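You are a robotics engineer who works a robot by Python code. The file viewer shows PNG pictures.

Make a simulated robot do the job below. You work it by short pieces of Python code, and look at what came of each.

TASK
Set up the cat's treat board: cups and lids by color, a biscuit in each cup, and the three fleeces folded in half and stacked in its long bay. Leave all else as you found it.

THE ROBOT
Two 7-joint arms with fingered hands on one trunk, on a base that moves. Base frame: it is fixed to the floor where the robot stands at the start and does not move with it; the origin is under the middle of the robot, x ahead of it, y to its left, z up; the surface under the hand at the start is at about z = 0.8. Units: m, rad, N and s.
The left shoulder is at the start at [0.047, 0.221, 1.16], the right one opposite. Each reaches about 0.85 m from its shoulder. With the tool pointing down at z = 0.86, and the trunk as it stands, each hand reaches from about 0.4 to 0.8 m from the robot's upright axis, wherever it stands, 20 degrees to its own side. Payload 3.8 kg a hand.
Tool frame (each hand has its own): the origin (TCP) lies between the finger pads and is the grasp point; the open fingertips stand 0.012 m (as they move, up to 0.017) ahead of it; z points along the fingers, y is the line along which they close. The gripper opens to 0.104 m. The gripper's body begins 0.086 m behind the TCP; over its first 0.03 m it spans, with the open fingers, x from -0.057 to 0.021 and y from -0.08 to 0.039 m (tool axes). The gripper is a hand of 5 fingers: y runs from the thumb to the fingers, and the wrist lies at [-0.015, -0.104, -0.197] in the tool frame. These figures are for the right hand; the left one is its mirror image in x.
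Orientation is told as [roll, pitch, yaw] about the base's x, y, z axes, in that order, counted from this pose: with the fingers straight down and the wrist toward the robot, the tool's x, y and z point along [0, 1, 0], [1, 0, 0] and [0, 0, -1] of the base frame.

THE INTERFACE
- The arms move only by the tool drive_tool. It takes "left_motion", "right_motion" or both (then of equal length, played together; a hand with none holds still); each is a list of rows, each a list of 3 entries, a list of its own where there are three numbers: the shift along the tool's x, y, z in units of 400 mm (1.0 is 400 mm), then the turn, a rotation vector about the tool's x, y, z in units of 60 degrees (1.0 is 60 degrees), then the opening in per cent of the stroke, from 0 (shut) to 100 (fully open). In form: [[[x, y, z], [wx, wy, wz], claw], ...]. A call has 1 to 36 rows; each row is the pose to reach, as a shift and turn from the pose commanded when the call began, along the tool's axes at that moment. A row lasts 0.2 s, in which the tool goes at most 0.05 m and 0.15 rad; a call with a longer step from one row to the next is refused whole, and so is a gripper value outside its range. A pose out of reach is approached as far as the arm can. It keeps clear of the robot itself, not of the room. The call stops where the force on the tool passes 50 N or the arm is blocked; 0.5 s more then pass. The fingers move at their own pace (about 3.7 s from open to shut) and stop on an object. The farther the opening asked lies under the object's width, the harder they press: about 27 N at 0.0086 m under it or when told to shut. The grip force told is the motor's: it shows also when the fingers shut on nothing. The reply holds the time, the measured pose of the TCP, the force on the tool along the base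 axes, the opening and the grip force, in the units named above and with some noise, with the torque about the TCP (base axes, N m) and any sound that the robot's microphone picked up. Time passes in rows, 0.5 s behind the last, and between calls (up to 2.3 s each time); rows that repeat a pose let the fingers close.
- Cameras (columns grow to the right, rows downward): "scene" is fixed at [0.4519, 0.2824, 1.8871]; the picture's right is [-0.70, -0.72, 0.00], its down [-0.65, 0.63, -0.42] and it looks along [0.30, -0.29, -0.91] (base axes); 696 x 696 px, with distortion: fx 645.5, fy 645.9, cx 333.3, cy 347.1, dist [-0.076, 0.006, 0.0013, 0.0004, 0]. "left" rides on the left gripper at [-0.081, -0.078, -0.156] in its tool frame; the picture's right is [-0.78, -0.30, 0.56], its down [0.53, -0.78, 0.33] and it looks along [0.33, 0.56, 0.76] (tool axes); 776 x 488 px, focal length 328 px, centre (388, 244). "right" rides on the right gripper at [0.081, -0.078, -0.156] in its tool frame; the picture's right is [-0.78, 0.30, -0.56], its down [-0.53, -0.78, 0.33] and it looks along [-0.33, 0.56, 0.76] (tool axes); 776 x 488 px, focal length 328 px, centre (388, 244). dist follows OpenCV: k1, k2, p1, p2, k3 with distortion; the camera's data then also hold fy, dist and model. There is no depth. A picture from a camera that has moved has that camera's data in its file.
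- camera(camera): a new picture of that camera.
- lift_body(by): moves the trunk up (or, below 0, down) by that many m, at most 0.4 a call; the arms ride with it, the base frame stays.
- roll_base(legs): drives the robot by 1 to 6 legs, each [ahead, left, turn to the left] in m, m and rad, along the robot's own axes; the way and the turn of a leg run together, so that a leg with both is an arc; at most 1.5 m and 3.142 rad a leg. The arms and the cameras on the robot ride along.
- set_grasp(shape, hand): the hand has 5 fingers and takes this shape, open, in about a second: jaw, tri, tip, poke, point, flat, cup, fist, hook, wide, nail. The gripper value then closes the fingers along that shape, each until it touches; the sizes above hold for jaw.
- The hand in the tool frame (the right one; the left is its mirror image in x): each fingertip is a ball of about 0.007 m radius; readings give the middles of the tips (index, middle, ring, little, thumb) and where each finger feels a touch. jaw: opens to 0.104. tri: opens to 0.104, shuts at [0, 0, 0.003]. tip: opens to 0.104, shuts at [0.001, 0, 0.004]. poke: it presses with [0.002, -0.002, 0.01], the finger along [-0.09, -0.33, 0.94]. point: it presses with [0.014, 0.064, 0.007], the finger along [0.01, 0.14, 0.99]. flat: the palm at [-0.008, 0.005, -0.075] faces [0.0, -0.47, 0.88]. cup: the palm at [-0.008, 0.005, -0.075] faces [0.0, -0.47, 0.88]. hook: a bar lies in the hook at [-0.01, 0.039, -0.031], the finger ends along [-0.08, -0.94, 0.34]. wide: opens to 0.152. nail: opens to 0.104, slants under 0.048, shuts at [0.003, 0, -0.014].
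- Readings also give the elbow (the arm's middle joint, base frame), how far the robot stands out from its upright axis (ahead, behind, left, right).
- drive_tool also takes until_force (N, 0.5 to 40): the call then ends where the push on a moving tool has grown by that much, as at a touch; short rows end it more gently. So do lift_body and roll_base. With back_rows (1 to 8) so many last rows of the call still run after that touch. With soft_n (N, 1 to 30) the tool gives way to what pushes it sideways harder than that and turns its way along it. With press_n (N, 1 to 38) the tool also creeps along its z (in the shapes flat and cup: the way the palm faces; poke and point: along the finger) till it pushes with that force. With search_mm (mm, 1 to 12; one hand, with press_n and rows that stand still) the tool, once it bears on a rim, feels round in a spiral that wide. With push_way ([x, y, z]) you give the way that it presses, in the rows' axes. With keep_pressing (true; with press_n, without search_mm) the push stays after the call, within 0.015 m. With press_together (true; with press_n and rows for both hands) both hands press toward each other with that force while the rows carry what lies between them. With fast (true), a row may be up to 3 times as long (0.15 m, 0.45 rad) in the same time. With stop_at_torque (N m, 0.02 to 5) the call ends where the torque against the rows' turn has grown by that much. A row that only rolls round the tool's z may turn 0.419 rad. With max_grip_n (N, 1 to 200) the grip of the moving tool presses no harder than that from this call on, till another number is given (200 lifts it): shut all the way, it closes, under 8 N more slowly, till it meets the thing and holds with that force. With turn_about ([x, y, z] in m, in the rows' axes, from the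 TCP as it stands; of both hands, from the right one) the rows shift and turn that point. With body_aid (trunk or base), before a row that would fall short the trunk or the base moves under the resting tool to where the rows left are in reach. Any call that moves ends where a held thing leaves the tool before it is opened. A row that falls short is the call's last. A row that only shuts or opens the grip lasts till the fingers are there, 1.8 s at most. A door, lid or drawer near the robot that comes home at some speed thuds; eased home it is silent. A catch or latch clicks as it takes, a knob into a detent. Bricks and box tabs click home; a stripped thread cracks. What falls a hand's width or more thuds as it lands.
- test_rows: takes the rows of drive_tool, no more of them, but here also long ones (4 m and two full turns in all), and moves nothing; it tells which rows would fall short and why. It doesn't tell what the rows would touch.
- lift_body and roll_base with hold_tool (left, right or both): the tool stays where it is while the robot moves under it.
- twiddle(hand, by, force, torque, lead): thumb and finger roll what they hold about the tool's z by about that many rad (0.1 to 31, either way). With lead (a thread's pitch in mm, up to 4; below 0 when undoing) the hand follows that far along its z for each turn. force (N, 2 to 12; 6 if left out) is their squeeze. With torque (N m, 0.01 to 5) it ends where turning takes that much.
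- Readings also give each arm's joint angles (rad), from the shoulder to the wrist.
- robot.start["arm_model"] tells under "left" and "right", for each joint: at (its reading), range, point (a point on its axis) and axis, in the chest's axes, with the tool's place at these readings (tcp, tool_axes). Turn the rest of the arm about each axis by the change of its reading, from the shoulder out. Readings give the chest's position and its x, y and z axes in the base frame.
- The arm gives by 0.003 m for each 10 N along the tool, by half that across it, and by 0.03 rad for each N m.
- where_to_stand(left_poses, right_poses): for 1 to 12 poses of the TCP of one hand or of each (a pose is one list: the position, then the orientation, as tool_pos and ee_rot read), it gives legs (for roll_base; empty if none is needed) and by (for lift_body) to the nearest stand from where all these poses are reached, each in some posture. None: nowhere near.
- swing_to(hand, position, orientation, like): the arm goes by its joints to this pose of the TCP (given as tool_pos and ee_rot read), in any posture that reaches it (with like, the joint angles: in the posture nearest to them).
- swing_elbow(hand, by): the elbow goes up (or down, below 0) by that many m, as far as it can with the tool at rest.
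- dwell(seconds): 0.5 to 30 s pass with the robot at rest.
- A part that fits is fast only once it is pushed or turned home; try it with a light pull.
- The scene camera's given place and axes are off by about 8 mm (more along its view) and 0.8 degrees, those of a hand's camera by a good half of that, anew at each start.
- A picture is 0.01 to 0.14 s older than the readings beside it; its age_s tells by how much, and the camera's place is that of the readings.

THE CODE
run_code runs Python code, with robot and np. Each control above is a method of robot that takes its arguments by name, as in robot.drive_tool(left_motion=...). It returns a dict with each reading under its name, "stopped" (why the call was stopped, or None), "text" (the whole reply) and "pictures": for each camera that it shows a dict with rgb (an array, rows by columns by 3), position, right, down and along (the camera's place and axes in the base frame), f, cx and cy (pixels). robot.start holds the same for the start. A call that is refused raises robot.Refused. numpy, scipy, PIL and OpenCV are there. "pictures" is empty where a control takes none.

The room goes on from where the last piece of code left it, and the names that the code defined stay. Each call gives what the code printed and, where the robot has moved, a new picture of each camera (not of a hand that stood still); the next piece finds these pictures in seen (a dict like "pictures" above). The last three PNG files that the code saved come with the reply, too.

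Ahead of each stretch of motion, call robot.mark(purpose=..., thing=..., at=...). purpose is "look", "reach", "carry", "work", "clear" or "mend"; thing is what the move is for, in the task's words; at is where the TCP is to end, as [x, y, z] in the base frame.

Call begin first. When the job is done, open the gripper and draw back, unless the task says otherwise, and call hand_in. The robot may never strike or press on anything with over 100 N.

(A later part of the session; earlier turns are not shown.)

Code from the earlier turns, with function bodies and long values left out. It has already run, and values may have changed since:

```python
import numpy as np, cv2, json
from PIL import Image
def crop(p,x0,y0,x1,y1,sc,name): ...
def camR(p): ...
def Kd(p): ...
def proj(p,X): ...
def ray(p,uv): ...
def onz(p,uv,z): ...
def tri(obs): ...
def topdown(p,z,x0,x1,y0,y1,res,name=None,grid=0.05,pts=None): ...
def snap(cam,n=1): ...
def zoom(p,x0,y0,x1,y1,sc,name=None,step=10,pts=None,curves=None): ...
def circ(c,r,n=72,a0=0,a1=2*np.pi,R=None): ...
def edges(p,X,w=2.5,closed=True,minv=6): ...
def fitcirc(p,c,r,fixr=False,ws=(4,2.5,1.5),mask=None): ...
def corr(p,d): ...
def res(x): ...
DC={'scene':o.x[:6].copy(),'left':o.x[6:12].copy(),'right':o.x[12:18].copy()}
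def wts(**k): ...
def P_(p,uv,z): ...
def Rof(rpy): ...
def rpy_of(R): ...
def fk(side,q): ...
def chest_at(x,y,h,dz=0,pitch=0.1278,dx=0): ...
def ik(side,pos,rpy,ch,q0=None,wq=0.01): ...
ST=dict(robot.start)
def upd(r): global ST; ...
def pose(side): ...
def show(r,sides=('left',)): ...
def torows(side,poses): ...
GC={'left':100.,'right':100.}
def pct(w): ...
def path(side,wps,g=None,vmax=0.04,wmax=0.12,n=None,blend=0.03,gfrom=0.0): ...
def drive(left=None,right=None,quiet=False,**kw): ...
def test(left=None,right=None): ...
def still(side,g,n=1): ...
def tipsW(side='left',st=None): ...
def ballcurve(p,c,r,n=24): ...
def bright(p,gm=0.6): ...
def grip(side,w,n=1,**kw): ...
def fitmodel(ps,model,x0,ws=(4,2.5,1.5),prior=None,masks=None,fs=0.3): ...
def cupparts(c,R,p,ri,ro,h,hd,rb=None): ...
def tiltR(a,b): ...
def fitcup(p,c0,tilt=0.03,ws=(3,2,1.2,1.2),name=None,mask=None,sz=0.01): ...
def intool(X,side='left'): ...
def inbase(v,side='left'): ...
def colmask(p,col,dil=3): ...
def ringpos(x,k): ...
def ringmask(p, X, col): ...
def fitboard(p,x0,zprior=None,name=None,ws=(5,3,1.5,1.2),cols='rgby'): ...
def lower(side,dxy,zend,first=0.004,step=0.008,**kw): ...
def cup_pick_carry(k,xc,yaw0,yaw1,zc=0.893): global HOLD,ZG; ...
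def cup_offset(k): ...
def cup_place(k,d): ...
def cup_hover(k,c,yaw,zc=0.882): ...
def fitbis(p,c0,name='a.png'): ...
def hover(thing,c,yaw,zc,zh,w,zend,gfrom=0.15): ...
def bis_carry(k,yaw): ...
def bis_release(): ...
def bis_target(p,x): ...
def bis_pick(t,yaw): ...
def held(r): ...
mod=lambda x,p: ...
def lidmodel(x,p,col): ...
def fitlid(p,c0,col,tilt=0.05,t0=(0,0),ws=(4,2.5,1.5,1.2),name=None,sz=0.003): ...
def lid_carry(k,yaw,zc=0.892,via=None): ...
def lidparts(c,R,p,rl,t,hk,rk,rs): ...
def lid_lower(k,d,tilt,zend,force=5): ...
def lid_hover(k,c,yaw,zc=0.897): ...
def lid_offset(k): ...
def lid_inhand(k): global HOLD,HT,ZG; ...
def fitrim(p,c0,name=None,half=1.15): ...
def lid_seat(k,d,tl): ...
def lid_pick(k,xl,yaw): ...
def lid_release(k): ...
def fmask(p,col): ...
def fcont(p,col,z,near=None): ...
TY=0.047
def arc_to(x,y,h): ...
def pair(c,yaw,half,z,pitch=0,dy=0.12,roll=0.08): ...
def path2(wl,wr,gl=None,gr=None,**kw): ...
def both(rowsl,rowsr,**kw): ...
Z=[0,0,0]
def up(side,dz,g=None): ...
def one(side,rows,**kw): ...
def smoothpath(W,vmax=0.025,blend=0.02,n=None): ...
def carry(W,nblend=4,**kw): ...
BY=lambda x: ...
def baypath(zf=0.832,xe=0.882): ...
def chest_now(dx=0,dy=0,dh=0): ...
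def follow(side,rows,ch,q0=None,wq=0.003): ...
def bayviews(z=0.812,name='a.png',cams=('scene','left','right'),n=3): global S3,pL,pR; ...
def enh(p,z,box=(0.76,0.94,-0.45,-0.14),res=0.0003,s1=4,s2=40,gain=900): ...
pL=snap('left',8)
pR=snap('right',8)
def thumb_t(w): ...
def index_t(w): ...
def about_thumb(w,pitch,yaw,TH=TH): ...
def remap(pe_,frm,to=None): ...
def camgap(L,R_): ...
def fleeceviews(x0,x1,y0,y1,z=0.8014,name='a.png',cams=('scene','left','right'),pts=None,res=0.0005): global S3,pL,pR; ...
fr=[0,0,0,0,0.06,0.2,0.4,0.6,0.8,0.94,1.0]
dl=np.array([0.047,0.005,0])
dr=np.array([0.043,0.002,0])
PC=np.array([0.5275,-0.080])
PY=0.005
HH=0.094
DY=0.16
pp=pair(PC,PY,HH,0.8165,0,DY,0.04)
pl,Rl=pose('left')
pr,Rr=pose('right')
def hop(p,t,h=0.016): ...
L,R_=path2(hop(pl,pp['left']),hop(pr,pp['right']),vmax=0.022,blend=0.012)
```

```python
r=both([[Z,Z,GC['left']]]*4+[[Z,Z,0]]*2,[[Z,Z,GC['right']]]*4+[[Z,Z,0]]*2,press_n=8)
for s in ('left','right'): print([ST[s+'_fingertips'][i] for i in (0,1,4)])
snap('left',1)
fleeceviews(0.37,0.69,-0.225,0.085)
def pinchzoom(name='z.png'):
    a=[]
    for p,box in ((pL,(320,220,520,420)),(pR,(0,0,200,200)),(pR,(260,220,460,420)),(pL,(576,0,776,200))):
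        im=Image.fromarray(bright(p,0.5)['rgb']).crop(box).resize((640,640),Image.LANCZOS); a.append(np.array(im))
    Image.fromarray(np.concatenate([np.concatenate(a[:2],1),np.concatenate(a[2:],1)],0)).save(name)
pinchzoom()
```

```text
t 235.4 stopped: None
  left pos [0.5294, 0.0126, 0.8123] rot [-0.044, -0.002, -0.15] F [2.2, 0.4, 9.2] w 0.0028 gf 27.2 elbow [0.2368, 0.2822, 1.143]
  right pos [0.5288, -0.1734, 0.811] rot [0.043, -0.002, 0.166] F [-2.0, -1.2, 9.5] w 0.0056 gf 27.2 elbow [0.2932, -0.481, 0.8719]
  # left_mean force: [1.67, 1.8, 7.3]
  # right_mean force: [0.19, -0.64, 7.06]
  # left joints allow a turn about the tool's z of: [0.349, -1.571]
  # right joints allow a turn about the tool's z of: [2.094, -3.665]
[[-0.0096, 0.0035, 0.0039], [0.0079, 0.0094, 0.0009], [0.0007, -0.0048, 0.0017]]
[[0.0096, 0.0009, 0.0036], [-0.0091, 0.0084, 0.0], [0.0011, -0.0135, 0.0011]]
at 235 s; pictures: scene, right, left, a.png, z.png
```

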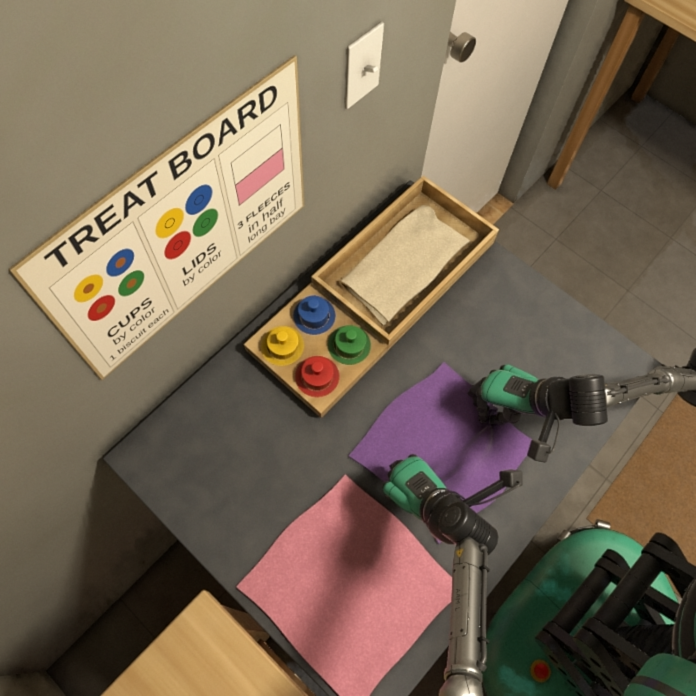

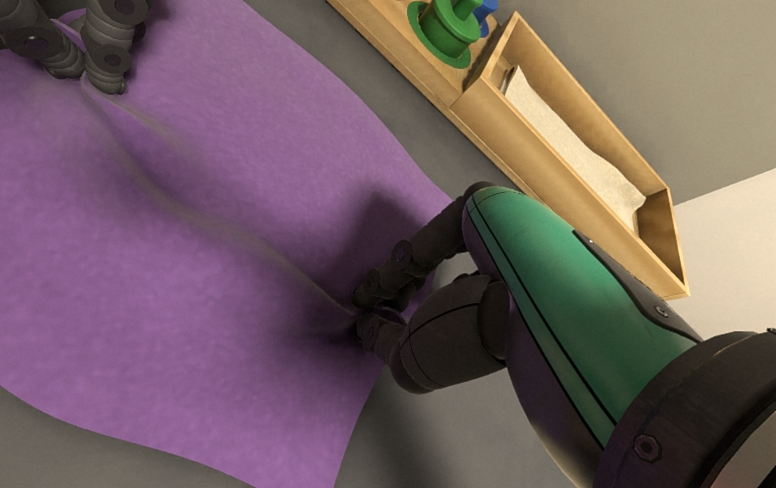

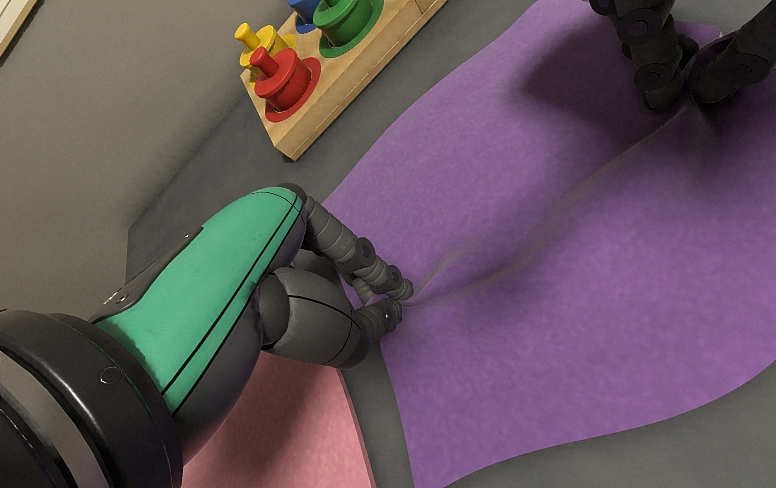

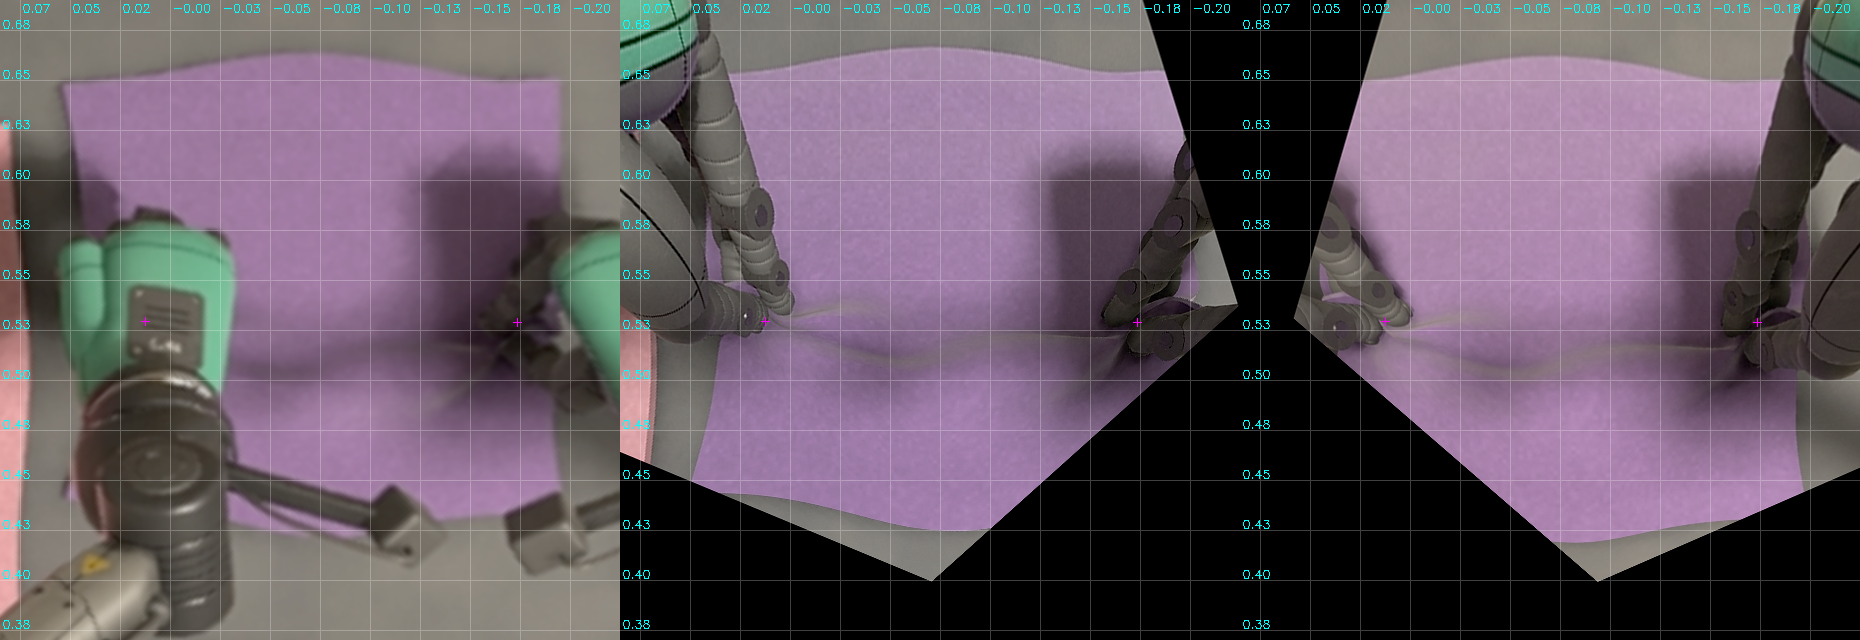

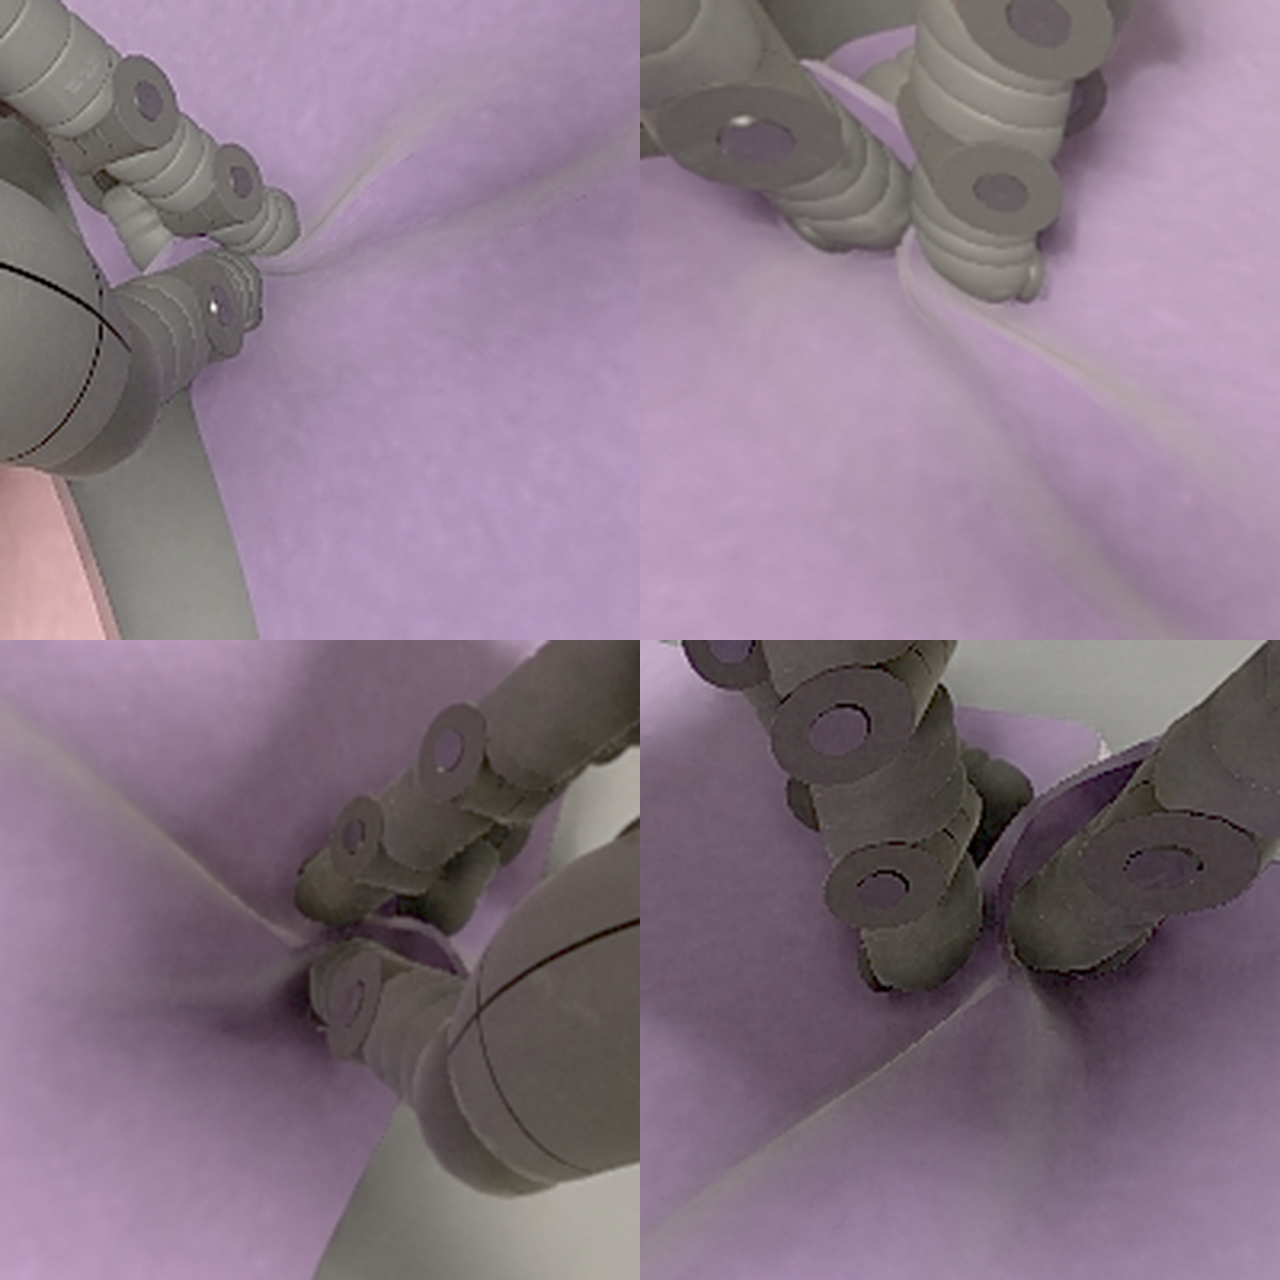

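```python
robot.mark(purpose='carry',thing='purple fleece, lifted by its middle line so it folds in half',at=[0.88,float(BY(0.88)),0.84])
pl,Rl=pose('left'); pr,Rr=pose('right')
L=path('left',[(pl+[0,-0.0015,0.03],None),(pl+[-0.004,-0.0015,0.128],None)],vmax=0.018)
R_=path('right',[(pr+[0,0.0015,0.03],None),(pr+[-0.004,0.0015,0.129],None)],n=len(L))
print(len(L),camgap(L,R_))
r=drive(left=L,right=R_)
for s in ('left','right'): print([ST[s+'_fingertips'][i] for i in (0,1,4)])
snap('left',1)
S3=corr(snap('scene',6),DC['scene']); zoom(bright(S3,0.7),340,330,600,580,4,'z.png')
```

```text
10 0.06123991540250848
t 237.9 stopped: None
  left pos [0.5251, 0.0114, 0.9356] rot [-0.042, 0.005, -0.15] F [0.4, 0.1, -1.0] w 0.0024 gf 26.9 elbow [0.2021, 0.286, 1.1791]
  right pos [0.5261, -0.1715, 0.9358] rot [0.04, 0.002, 0.166] F [-0.1, -0.4, 0.4] w 0.0042 gf 27.1 elbow [0.337, -0.4571, 0.9321]
  # left joints allow a turn about the tool's z of: [2.443, -1.571]
  # right joints allow a turn about the tool's z of: [2.443, -2.793]
[[-0.0103, 0.0037, 0.0047], [0.0079, 0.0094, 0.0009], [0.0003, -0.0039, 0.001]]
[[0.0089, 0.0018, 0.0036], [-0.0105, 0.0072, 0.0], [0.0007, -0.0118, 0.0019]]
at 239 s; pictures: scene, right, left, z.png
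```

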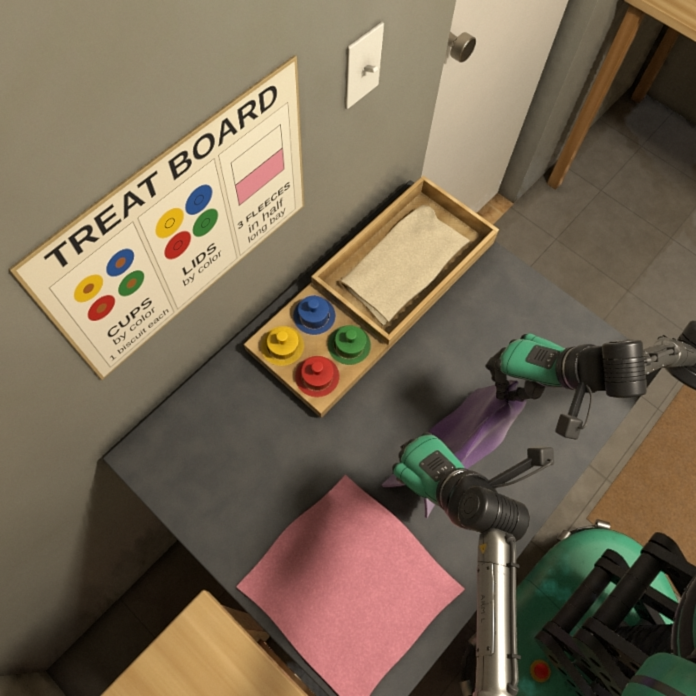

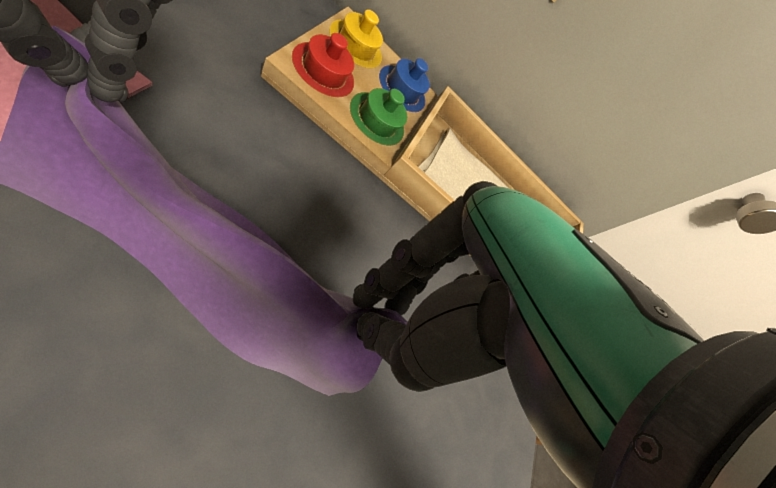

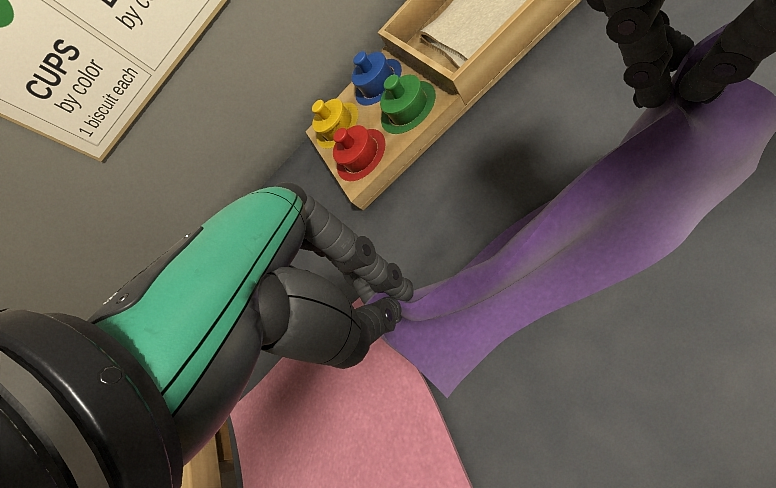

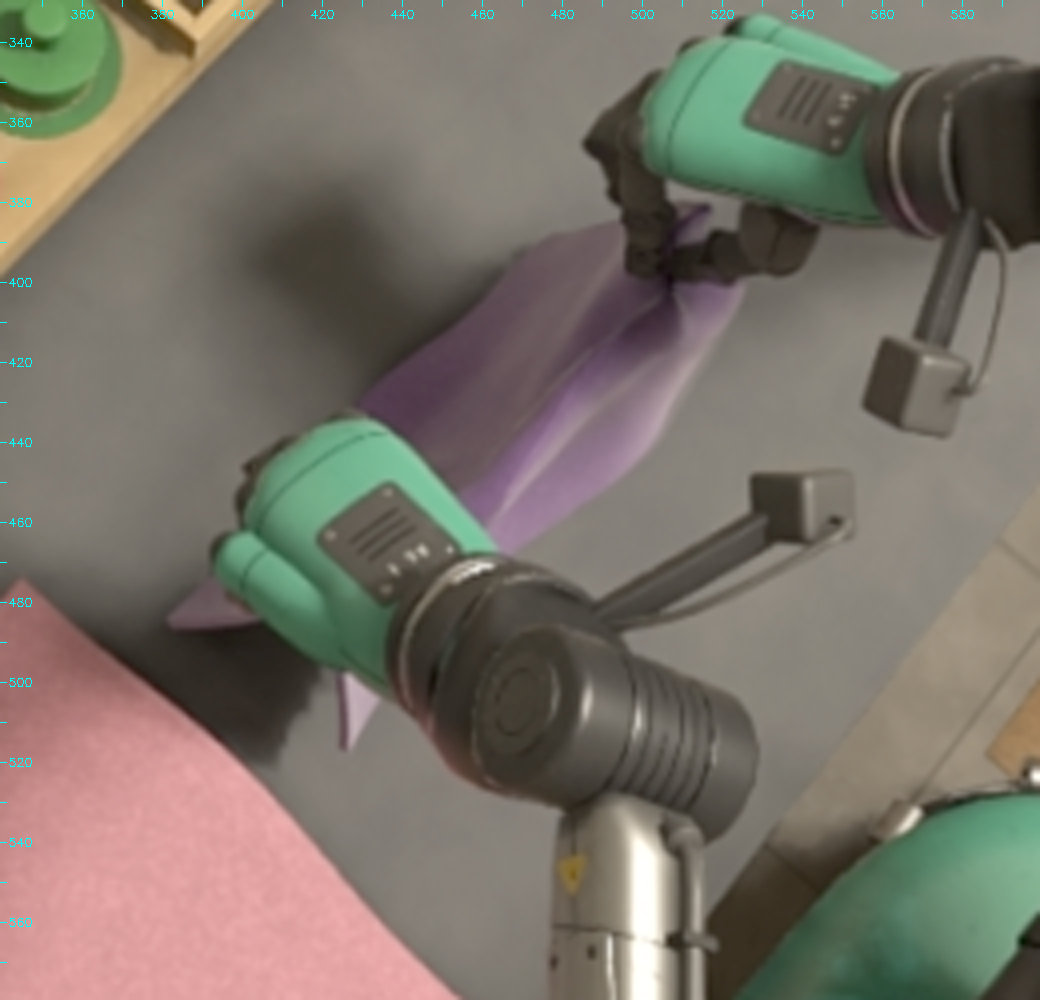

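```python
r=upd(robot.roll_base(legs=[arc_to(0.082,-0.338,-0.094)])); show(r,('left','right')); print(r['robot x, y, heading'])
pl,Rl=pose('left'); pr,Rr=pose('right')
HH=np.linalg.norm((pl-pr)[:2])/2; yaw=np.arctan2(-(pl-pr)[0],(pl-pr)[1]); CUR=[yaw,0]; OFF={'left':0,'right':0}; print(HH,yaw)
def baypath2(zf,xe,dy=-0.004):
    W=[[0.70,0,0.94,0.02,-0.04],[0.752,0,0.938,TY,-0.1],[0.788,0,0.928,TY,-0.17],[0.817,0,0.905,TY,-0.23],[0.835,0,0.882,TY,-0.28],[0.857,0,zf+0.012,TY,-0.33],[xe,0,zf,TY,-0.37]]
    for w in W: w[1]=BY(w[0])+dy
    return W
L,R_=carry(baypath2(0.847,0.878),vmax=0.02)
print(len(L),camgap(L,R_)); print(test(left=L,right=R_))
for a,b in zip(L,R_): print(a[0].round(3),b[0].round(3),round(np.linalg.norm(a[0]-b[0]),4))
```

```text
t 240.9 stopped: None
  left pos [0.6317, -0.2139, 0.9371] rot [-0.044, 0.003, -0.244] F [0.2, 0.3, -0.6] w 0.0024 gf 26.8 elbow [0.346, 0.0791, 1.1859]
  right pos [0.6158, -0.3961, 0.9377] rot [0.038, 0.0, 0.07] F [-0.2, -0.4, 0.6] w 0.0042 gf 26.5 elbow [0.3978, -0.671, 0.929]
[0.0819, -0.342, -0.089]
0.0914462273688751 -0.08704622043965611
17 0.06003627802672039
every row is in reach
left fingertips at the last pose, as now bent (base frame): [[0.88, -0.216, 0.842], [0.886, -0.198, 0.848], [0.851, -0.179, 0.906], [0.85, -0.167, 0.911], [0.872, -0.205, 0.844]]
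right fingertips at the last pose, as now bent (base frame): [[0.885, -0.379, 0.841], [0.892, -0.397, 0.847], [0.862, -0.418, 0.905], [0.862, -0.43, 0.91], [0.873, -0.391, 0.838]]
[ 0.637 -0.214  0.937] [ 0.622 -0.396  0.938] 0.1829
[ 0.65  -0.213  0.938] [ 0.639 -0.396  0.938] 0.1829
[ 0.666 -0.213  0.939] [ 0.661 -0.395  0.939] 0.1829
[ 0.683 -0.212  0.939] [ 0.682 -0.395  0.939] 0.1829
[ 0.7   -0.212  0.94 ] [ 0.703 -0.394  0.94 ] 0.1829
[ 0.718 -0.211  0.939] [ 0.723 -0.394  0.939] 0.1829
[ 0.736 -0.21   0.938] [ 0.743 -0.393  0.938] 0.1829
[ 0.754 -0.209  0.936] [ 0.762 -0.392  0.936] 0.1829
[ 0.772 -0.208  0.931] [ 0.781 -0.391  0.931] 0.1829
[ 0.789 -0.207  0.924] [ 0.797 -0.39   0.924] 0.1829
[ 0.804 -0.207  0.912] [ 0.812 -0.389  0.912] 0.1829
[ 0.817 -0.206  0.899] [ 0.826 -0.389  0.899] 0.1829
[ 0.829 -0.206  0.884] [ 0.838 -0.388  0.884] 0.1829
[ 0.842 -0.205  0.87 ] [ 0.851 -0.388  0.87 ] 0.1829
[ 0.856 -0.204  0.858] [ 0.865 -0.387  0.858] 0.1829
[ 0.869 -0.204  0.85 ] [ 0.877 -0.386  0.85 ] 0.1829
[ 0.874 -0.203  0.847] [ 0.882 -0.386  0.847] 0.1829
at 241 s; pictures: scene, right, left
```

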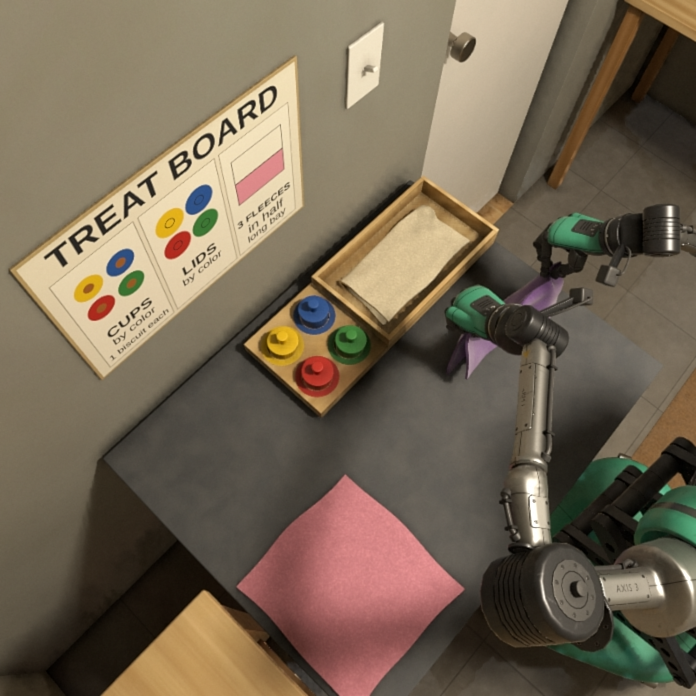

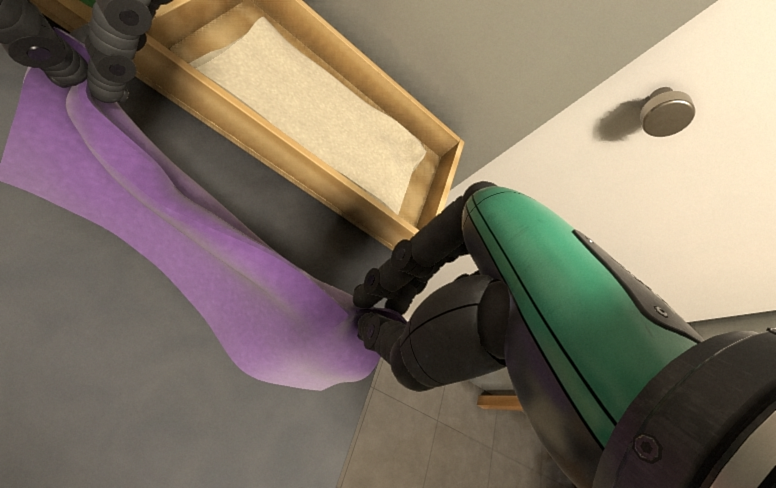

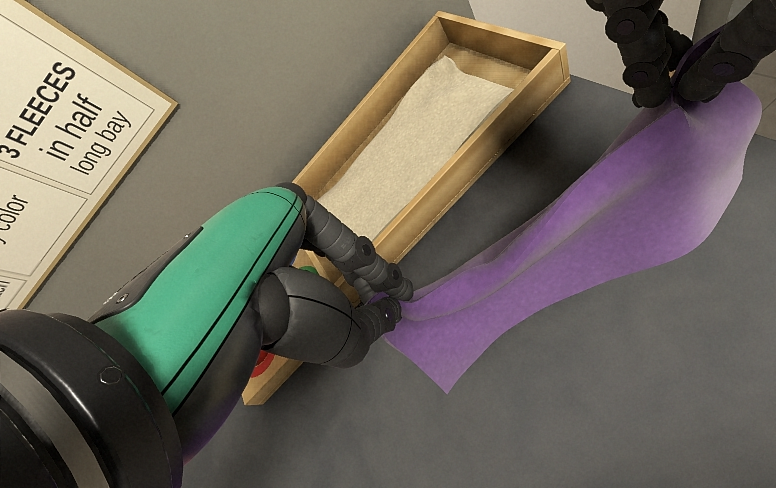

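```python
HH=0.0925
L,R_=carry(baypath2(0.847,0.878),vmax=0.02,nblend=8)
r=drive(left=L,right=R_)
snap('left',1)
bayviews(0.823,'a.png')
```

```text
t 247.1 stopped: None
  left pos [0.8755, -0.2051, 0.8457] rot [0.023, -0.36, -0.127] F [-0.5, -0.1, -0.1] w 0.0024 gf 27.0 elbow [0.4551, -0.0179, 1.1062]
  right pos [0.8841, -0.3898, 0.8445] rot [-0.017, -0.363, 0.222] F [-1.3, 0.7, 1.2] w 0.0038 gf 26.7 elbow [0.4279, -0.5801, 0.952]
  # left joints allow a turn about the tool's z of: [0.175, -0.349]
  # right joints allow a turn about the tool's z of: [0.873, -0.524]
at 247 s; pictures: scene, right, left, a.png
```

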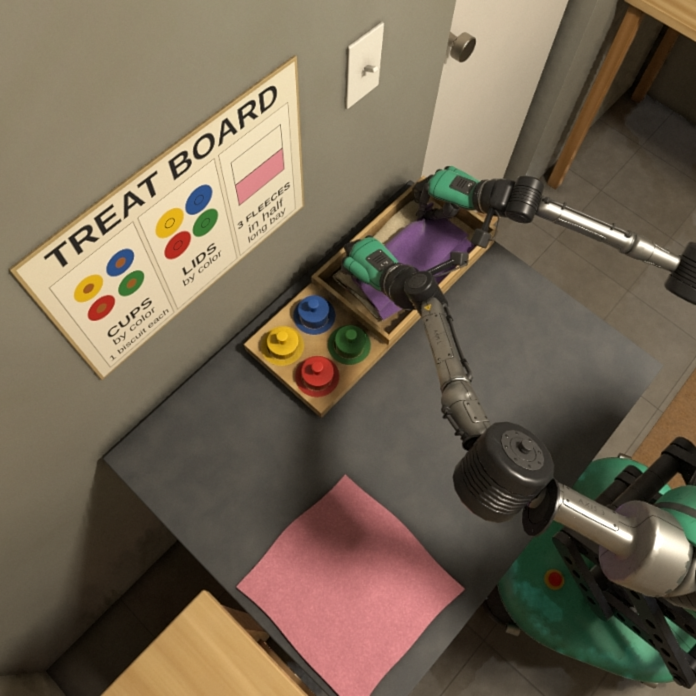

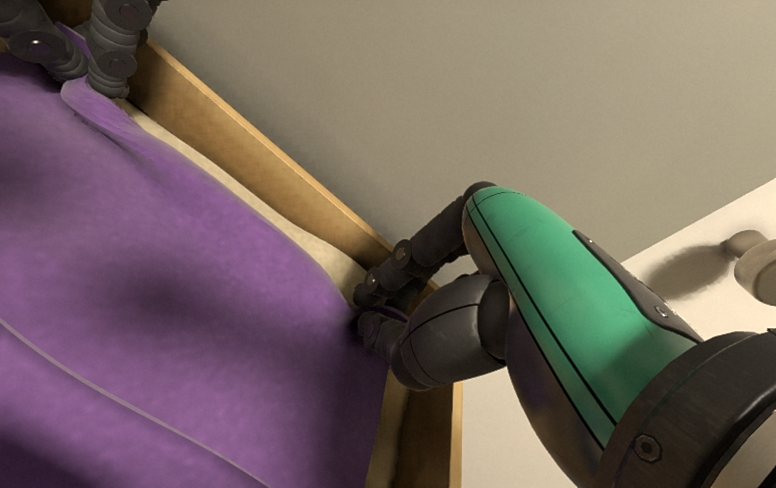

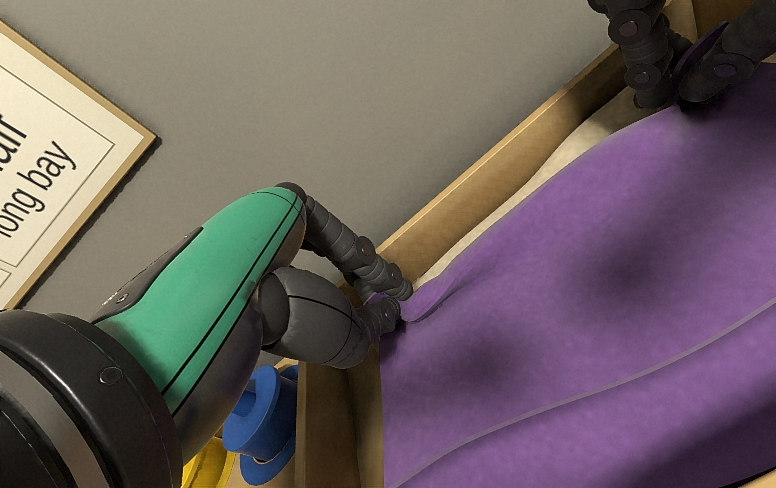

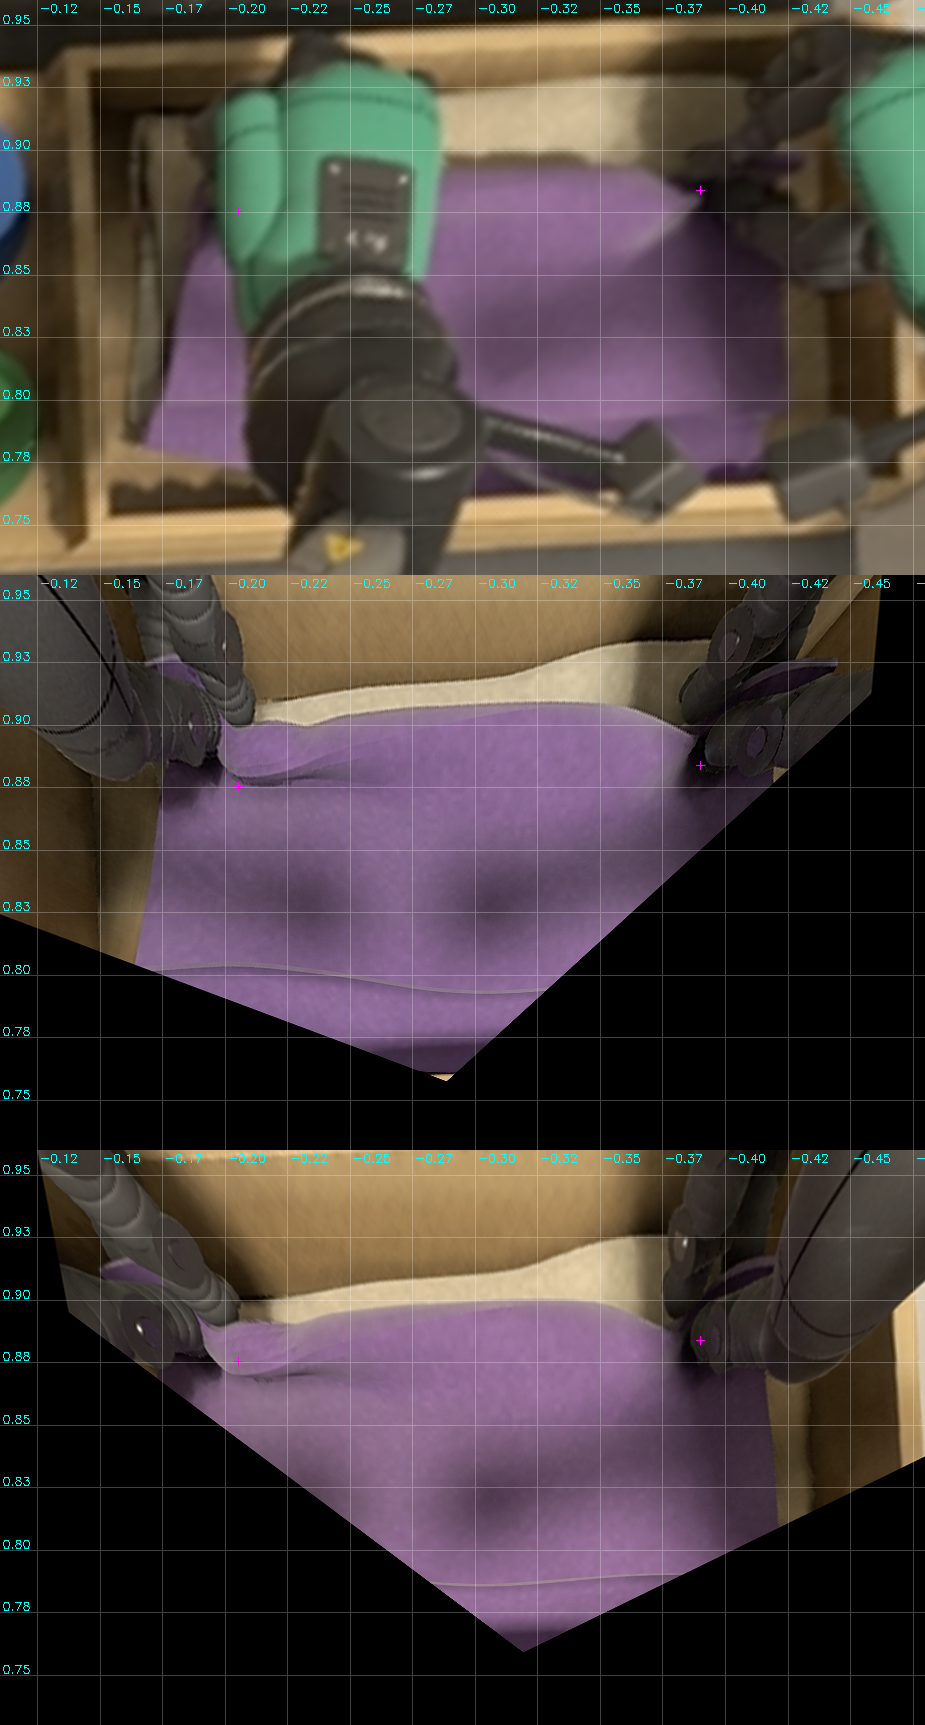

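```python
S3=corr(snap('scene',12),DC['scene'])
topdown(bright(S3,0.65),0.82,0.735,0.86,-0.46,-0.13,0.00022,name='b.png',grid=0.01)
zoom(bright(S3,0.65),320,170,510,350,6,'z.png')
Image.fromarray(np.concatenate([bright(pL,0.7)['rgb'][200:],bright(pR,0.7)['rgb'][200:]],0)).resize((1552,1152),Image.LANCZOS).save('l.png')
```

```text
at 247 s; pictures: b.png, z.png, l.png
```

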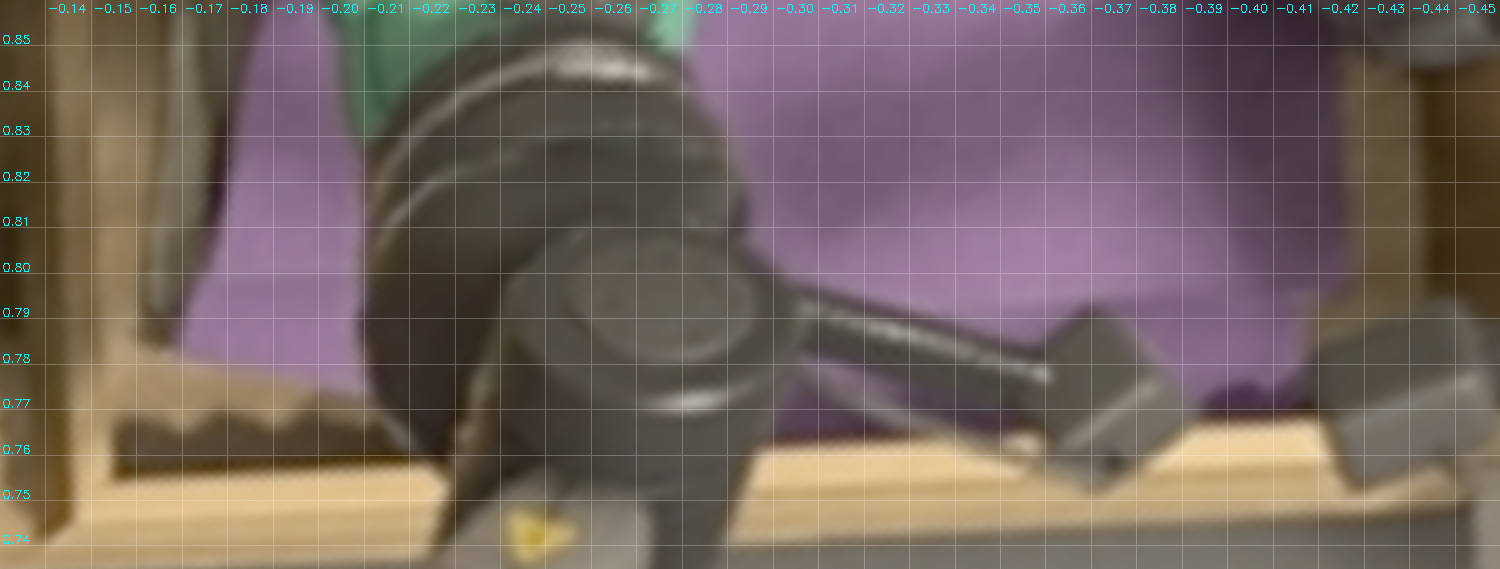

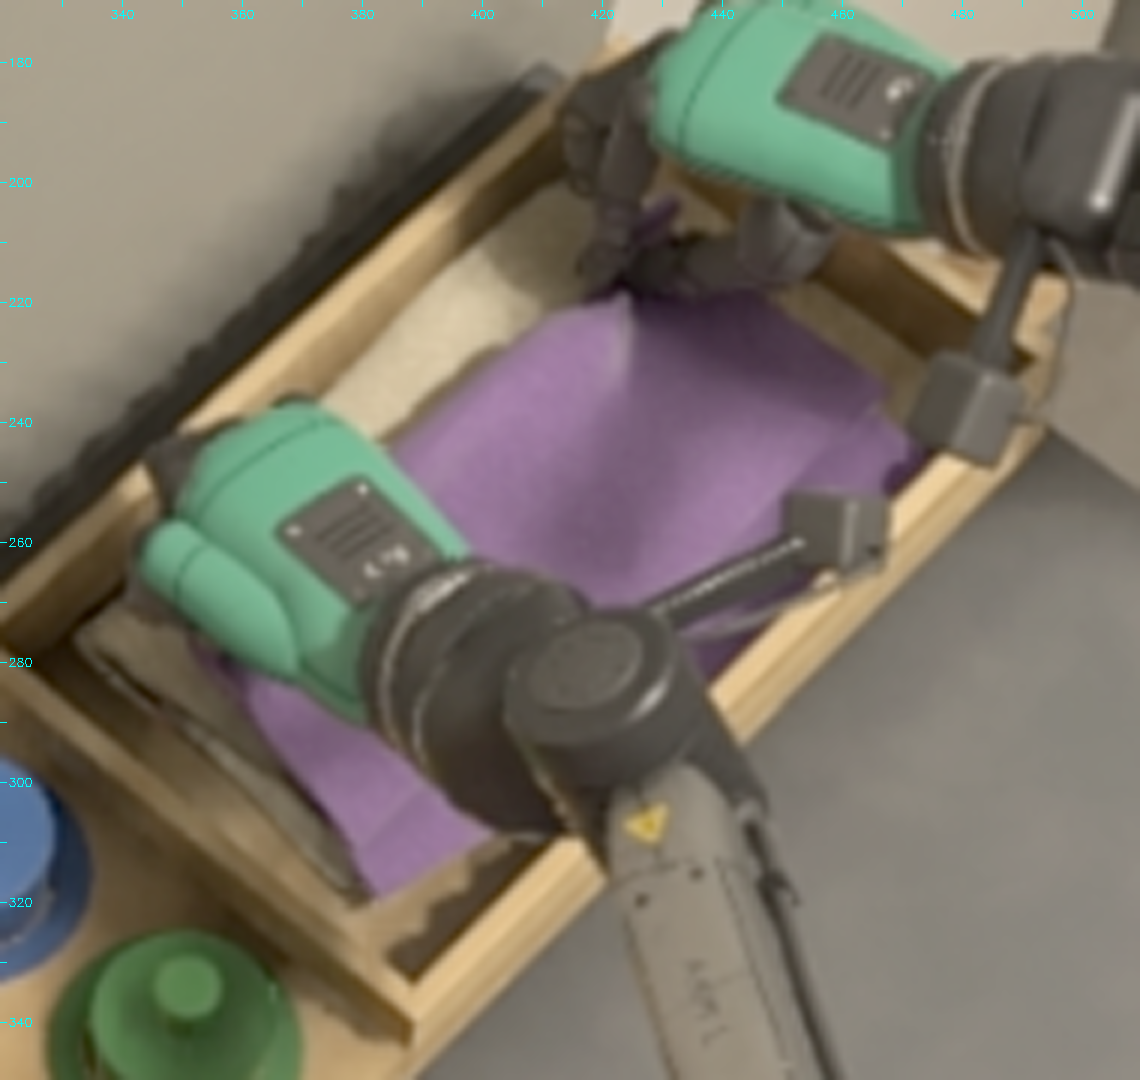

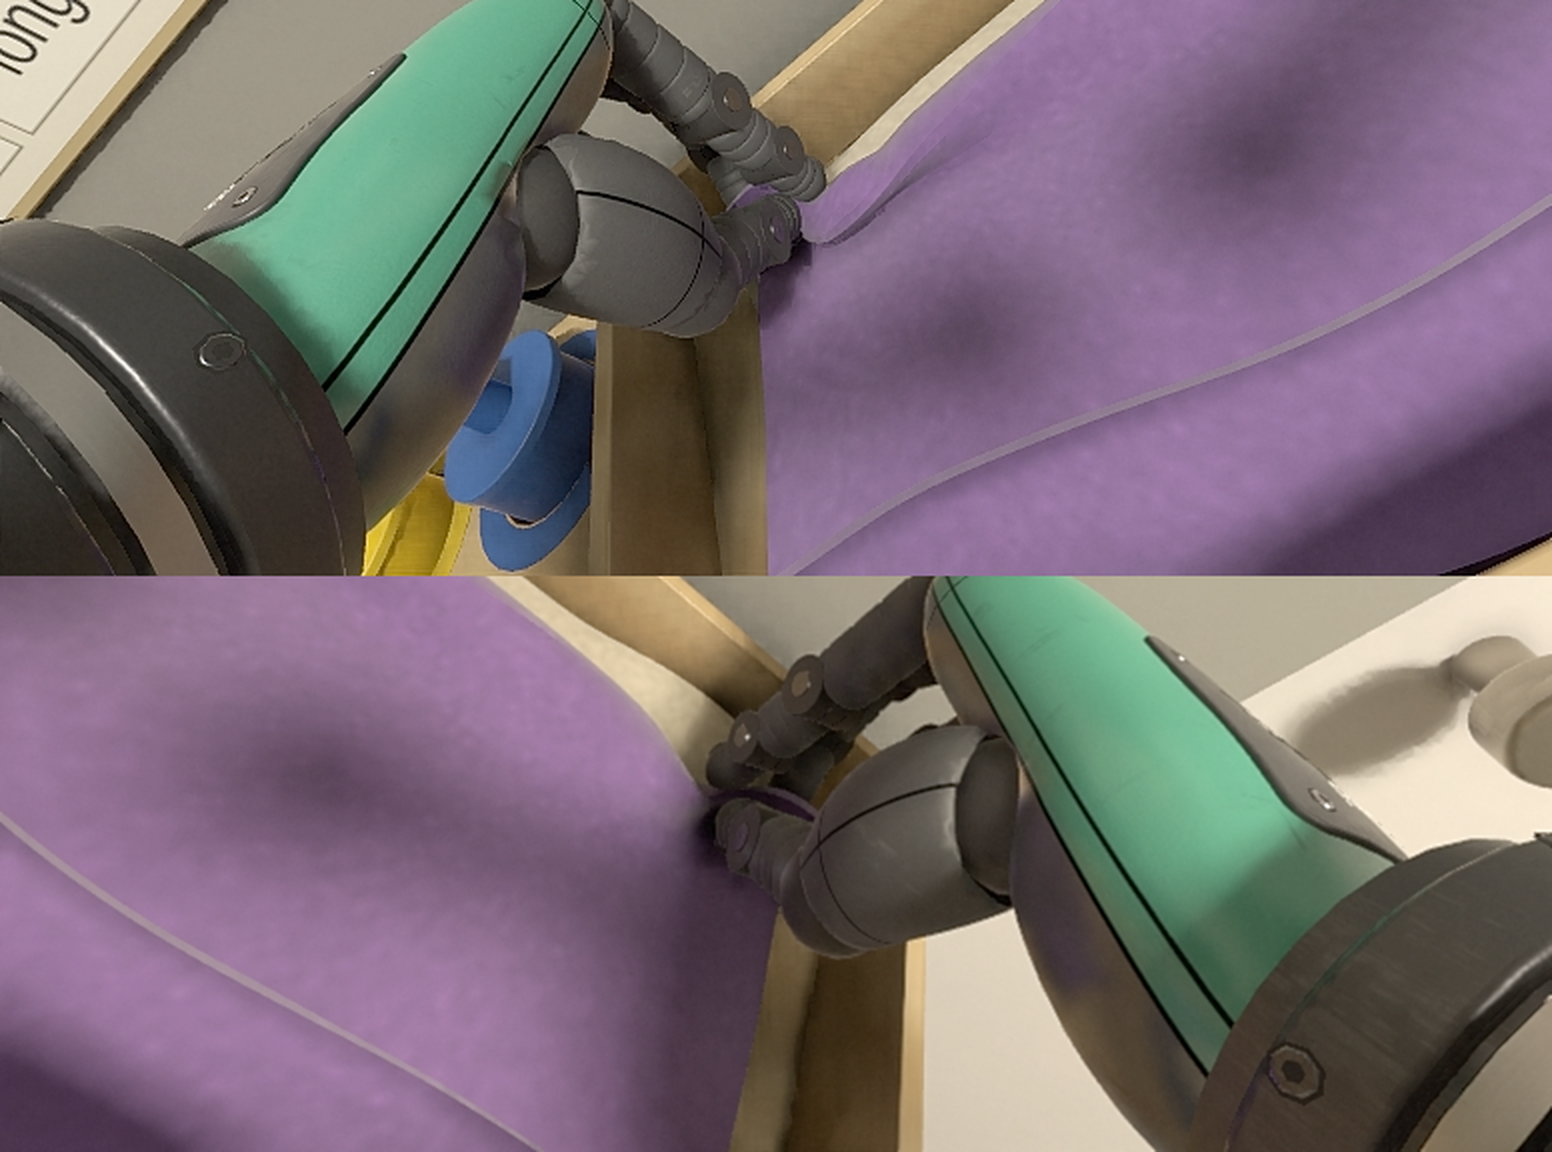

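```python
import time
def sim2d(LT,LB,traj,c=0.02,mu=0.9,ds=0.011,dt=1e-4,wall=0.757,clamp=0.3,init=None,snaps=12):
    """two hanging strips from one pinch; traj rows: t,x,z,pitch"""
    nT=int(round(LT/ds)); nB=int(round(LB/ds)); sT=LT/nT; sB=LB/nB; g=9.81; EI=g*c**3
    traj=np.array(traj,float); th=0.004
    def floor(x): return 0.8074+0.002+0.008/(1+np.exp(-(x-0.785)/0.004))
    x0,z0,p0=traj[0,1:]
    def lay(n,s,off):
        P=[np.array([x0-off*0.7,z0+off*0.5])]
        for i in range(n):
            zt=floor(P[-1][0]-s)+(th if off>0 else 0); dz=np.clip(zt-P[-1][1],-0.6*s,0.6*s); P.append(P[-1]+[-np.sqrt(s*s-dz*dz),dz])
        return np.array(P)
    X=np.r_[lay(nT,sT,0.003),lay(nB,sB,-0.003)] if init is None else init.copy()
    iT=np.arange(nT+1); iB=nT+1+np.arange(nB+1); V=np.zeros_like(X); m=ds
    E=np.r_[np.c_[iT[:-1],iT[1:]],np.c_[iB[:-1],iB[1:]]]; l0=np.r_[[sT]*nT,[sB]*nB]
    H=np.r_[np.c_[np.arange(nT-1),np.arange(1,nT)],nT+np.c_[np.arange(nB-1),np.arange(1,nB)]]
    ks=m*0.25/dt**2*0.5; kc=m*4e5; out=[]; N=int(traj[-1,0]/dt)
    for it in range(N+1):
        t=it*dt; px,pz,pp_=[np.interp(t,traj[:,0],traj[:,k]) for k in (1,2,3)]
        yv=np.array([np.cos(pp_),-np.sin(pp_)]); zv=np.array([-np.sin(pp_),-np.cos(pp_)])
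        X[0]=np.array([px,pz])-0.002*yv; X[nT+1]=np.array([px,pz])+0.002*yv
        D=X[E[:,1]]-X[E[:,0]]; l=np.hypot(*D.T); U=D/l[:,None]; Nn=np.c_[-U[:,1],U[:,0]]
        dv=((V[E[:,1]]-V[E[:,0]])*U).sum(1); fe=(ks*(l-l0)+m*0.1/dt*dv)[:,None]*U
        a=np.arctan2(U[H[:,0],0]*U[H[:,1],1]-U[H[:,0],1]*U[H[:,1],0],(U[H[:,0]]*U[H[:,1]]).sum(1)); M=EI/ds*a
        T=np.zeros(len(E)); T[H[:,0]]+=M; T[H[:,1]]-=M
        for e in (0,nT): T[e]-=clamp*EI/ds*np.arctan2(zv[0]*U[e,1]-zv[1]*U[e,0],zv@U[e])
        fe=fe-(T/l)[:,None]*Nn
        F=np.zeros_like(X); F[E[:,0]]+=fe; F[E[:,1]]-=fe; F[:,1]-=m*g; F-=m*8*V
        pen=np.maximum(floor(X[:,0])-X[:,1],0); fn=np.maximum(kc*pen-(pen>0)*m*300*V[:,1],0); F[:,1]+=fn
        F[:,0]-=np.clip(V[:,0]*m/dt*0.4,-mu*fn,mu*fn)
        pw=np.maximum(wall+0.002-X[:,0],0)*(X[:,1]<0.847); F[:,0]+=kc*np.minimum(pw,0.001)
        A=X[iB[:-1]]; Ub=U[nT:]; Pt=X[iT[1:]]; R=Pt[:,None]-A[None]; u=np.clip((R*Ub[None]).sum(2),0,sB); Q=R-u[...,None]*Ub[None]; d=np.hypot(Q[...,0],Q[...,1]); j=d.argmin(1); k=np.arange(nT)
        dd=d[k,j]; n=Q[k,j]/dd[:,None]; w=(u[k,j]/sB)[:,None]; vr=V[iT[1:]]-(1-w)*V[iB[j]]-w*V[iB[j+1]]; tt=np.c_[-n[:,1],n[:,0]]
        pc=np.maximum(th-dd,0); f2=np.maximum(kc*pc-(pc>0)*m*150*(vr*n).sum(1),0); ft=-np.clip((vr*tt).sum(1)*m/dt*0.15,-mu*f2,mu*f2); fc=f2[:,None]*n+ft[:,None]*tt
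        F[iT[1:]]+=fc; np.add.at(F,iB[j],-(1-w)*fc); np.add.at(F,iB[j+1],-w*fc)
        V+=F/m*dt; V[0]=V[nT+1]=0; X+=V*dt
        if it%(N//snaps)==0: out.append((t,X[iT].copy(),X[iB].copy()))
    return out
def drawsim(outs,name='sim.png'):
    rows=[]
    for out in outs:
        ims=[]
        for t,T,B in out:
            im=np.full((190,210,3),255,np.uint8); f=lambda P:np.int32(np.c_[(P[:,0]-0.735)*1000,190-(P[:,1]-0.8)*1000])
            cv2.polylines(im,[f(np.array([[0.757,0.847],[0.757,0.8074],[0.93,0.8074],[0.93,0.847]]))],False,(150,100,0),1)
            cv2.polylines(im,[f(T)],False,(255,0,0),2); cv2.polylines(im,[f(B)],False,(0,0,255),2); cv2.putText(im,'%.1f T%.3f B%.3f'%(t,T[-1,0],B[-1,0]),(2,14),0,0.42,(0,0,0),1); ims.append(im)
        rows.append(np.concatenate(ims,1))
    Image.fromarray(np.concatenate(rows,0)).save(name)
def mk(W,v=0.11):
    W=np.array(W,float); t=np.r_[0,np.cumsum(np.maximum(np.hypot(*np.diff(W[:,:2],axis=0).T)/v,0.25))]; return np.c_[t,W]
t0=time.time(); outs=[]
for xa,za in ((0.775,0.915),(0.76,0.915),(0.79,0.912)):
    W=[[0.882,0.838,-0.36],[0.882,0.838,-0.36],[0.865,0.872,-0.3],[0.825,0.905,-0.2],[xa,za,-0.1],[xa,za,-0.1],[xa+0.018,za-0.014,-0.15],[xa+0.05,za-0.04,-0.25],[xa+0.078,0.84,-0.35],[xa+0.078,0.84,-0.35]]
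    outs.append(sim2d(0.092,0.126,mk(W),snaps=8))
drawsim(outs); print(time.time()-t0)
```

```text
14.831660509109497
at 247 s; pictures: sim.png
```

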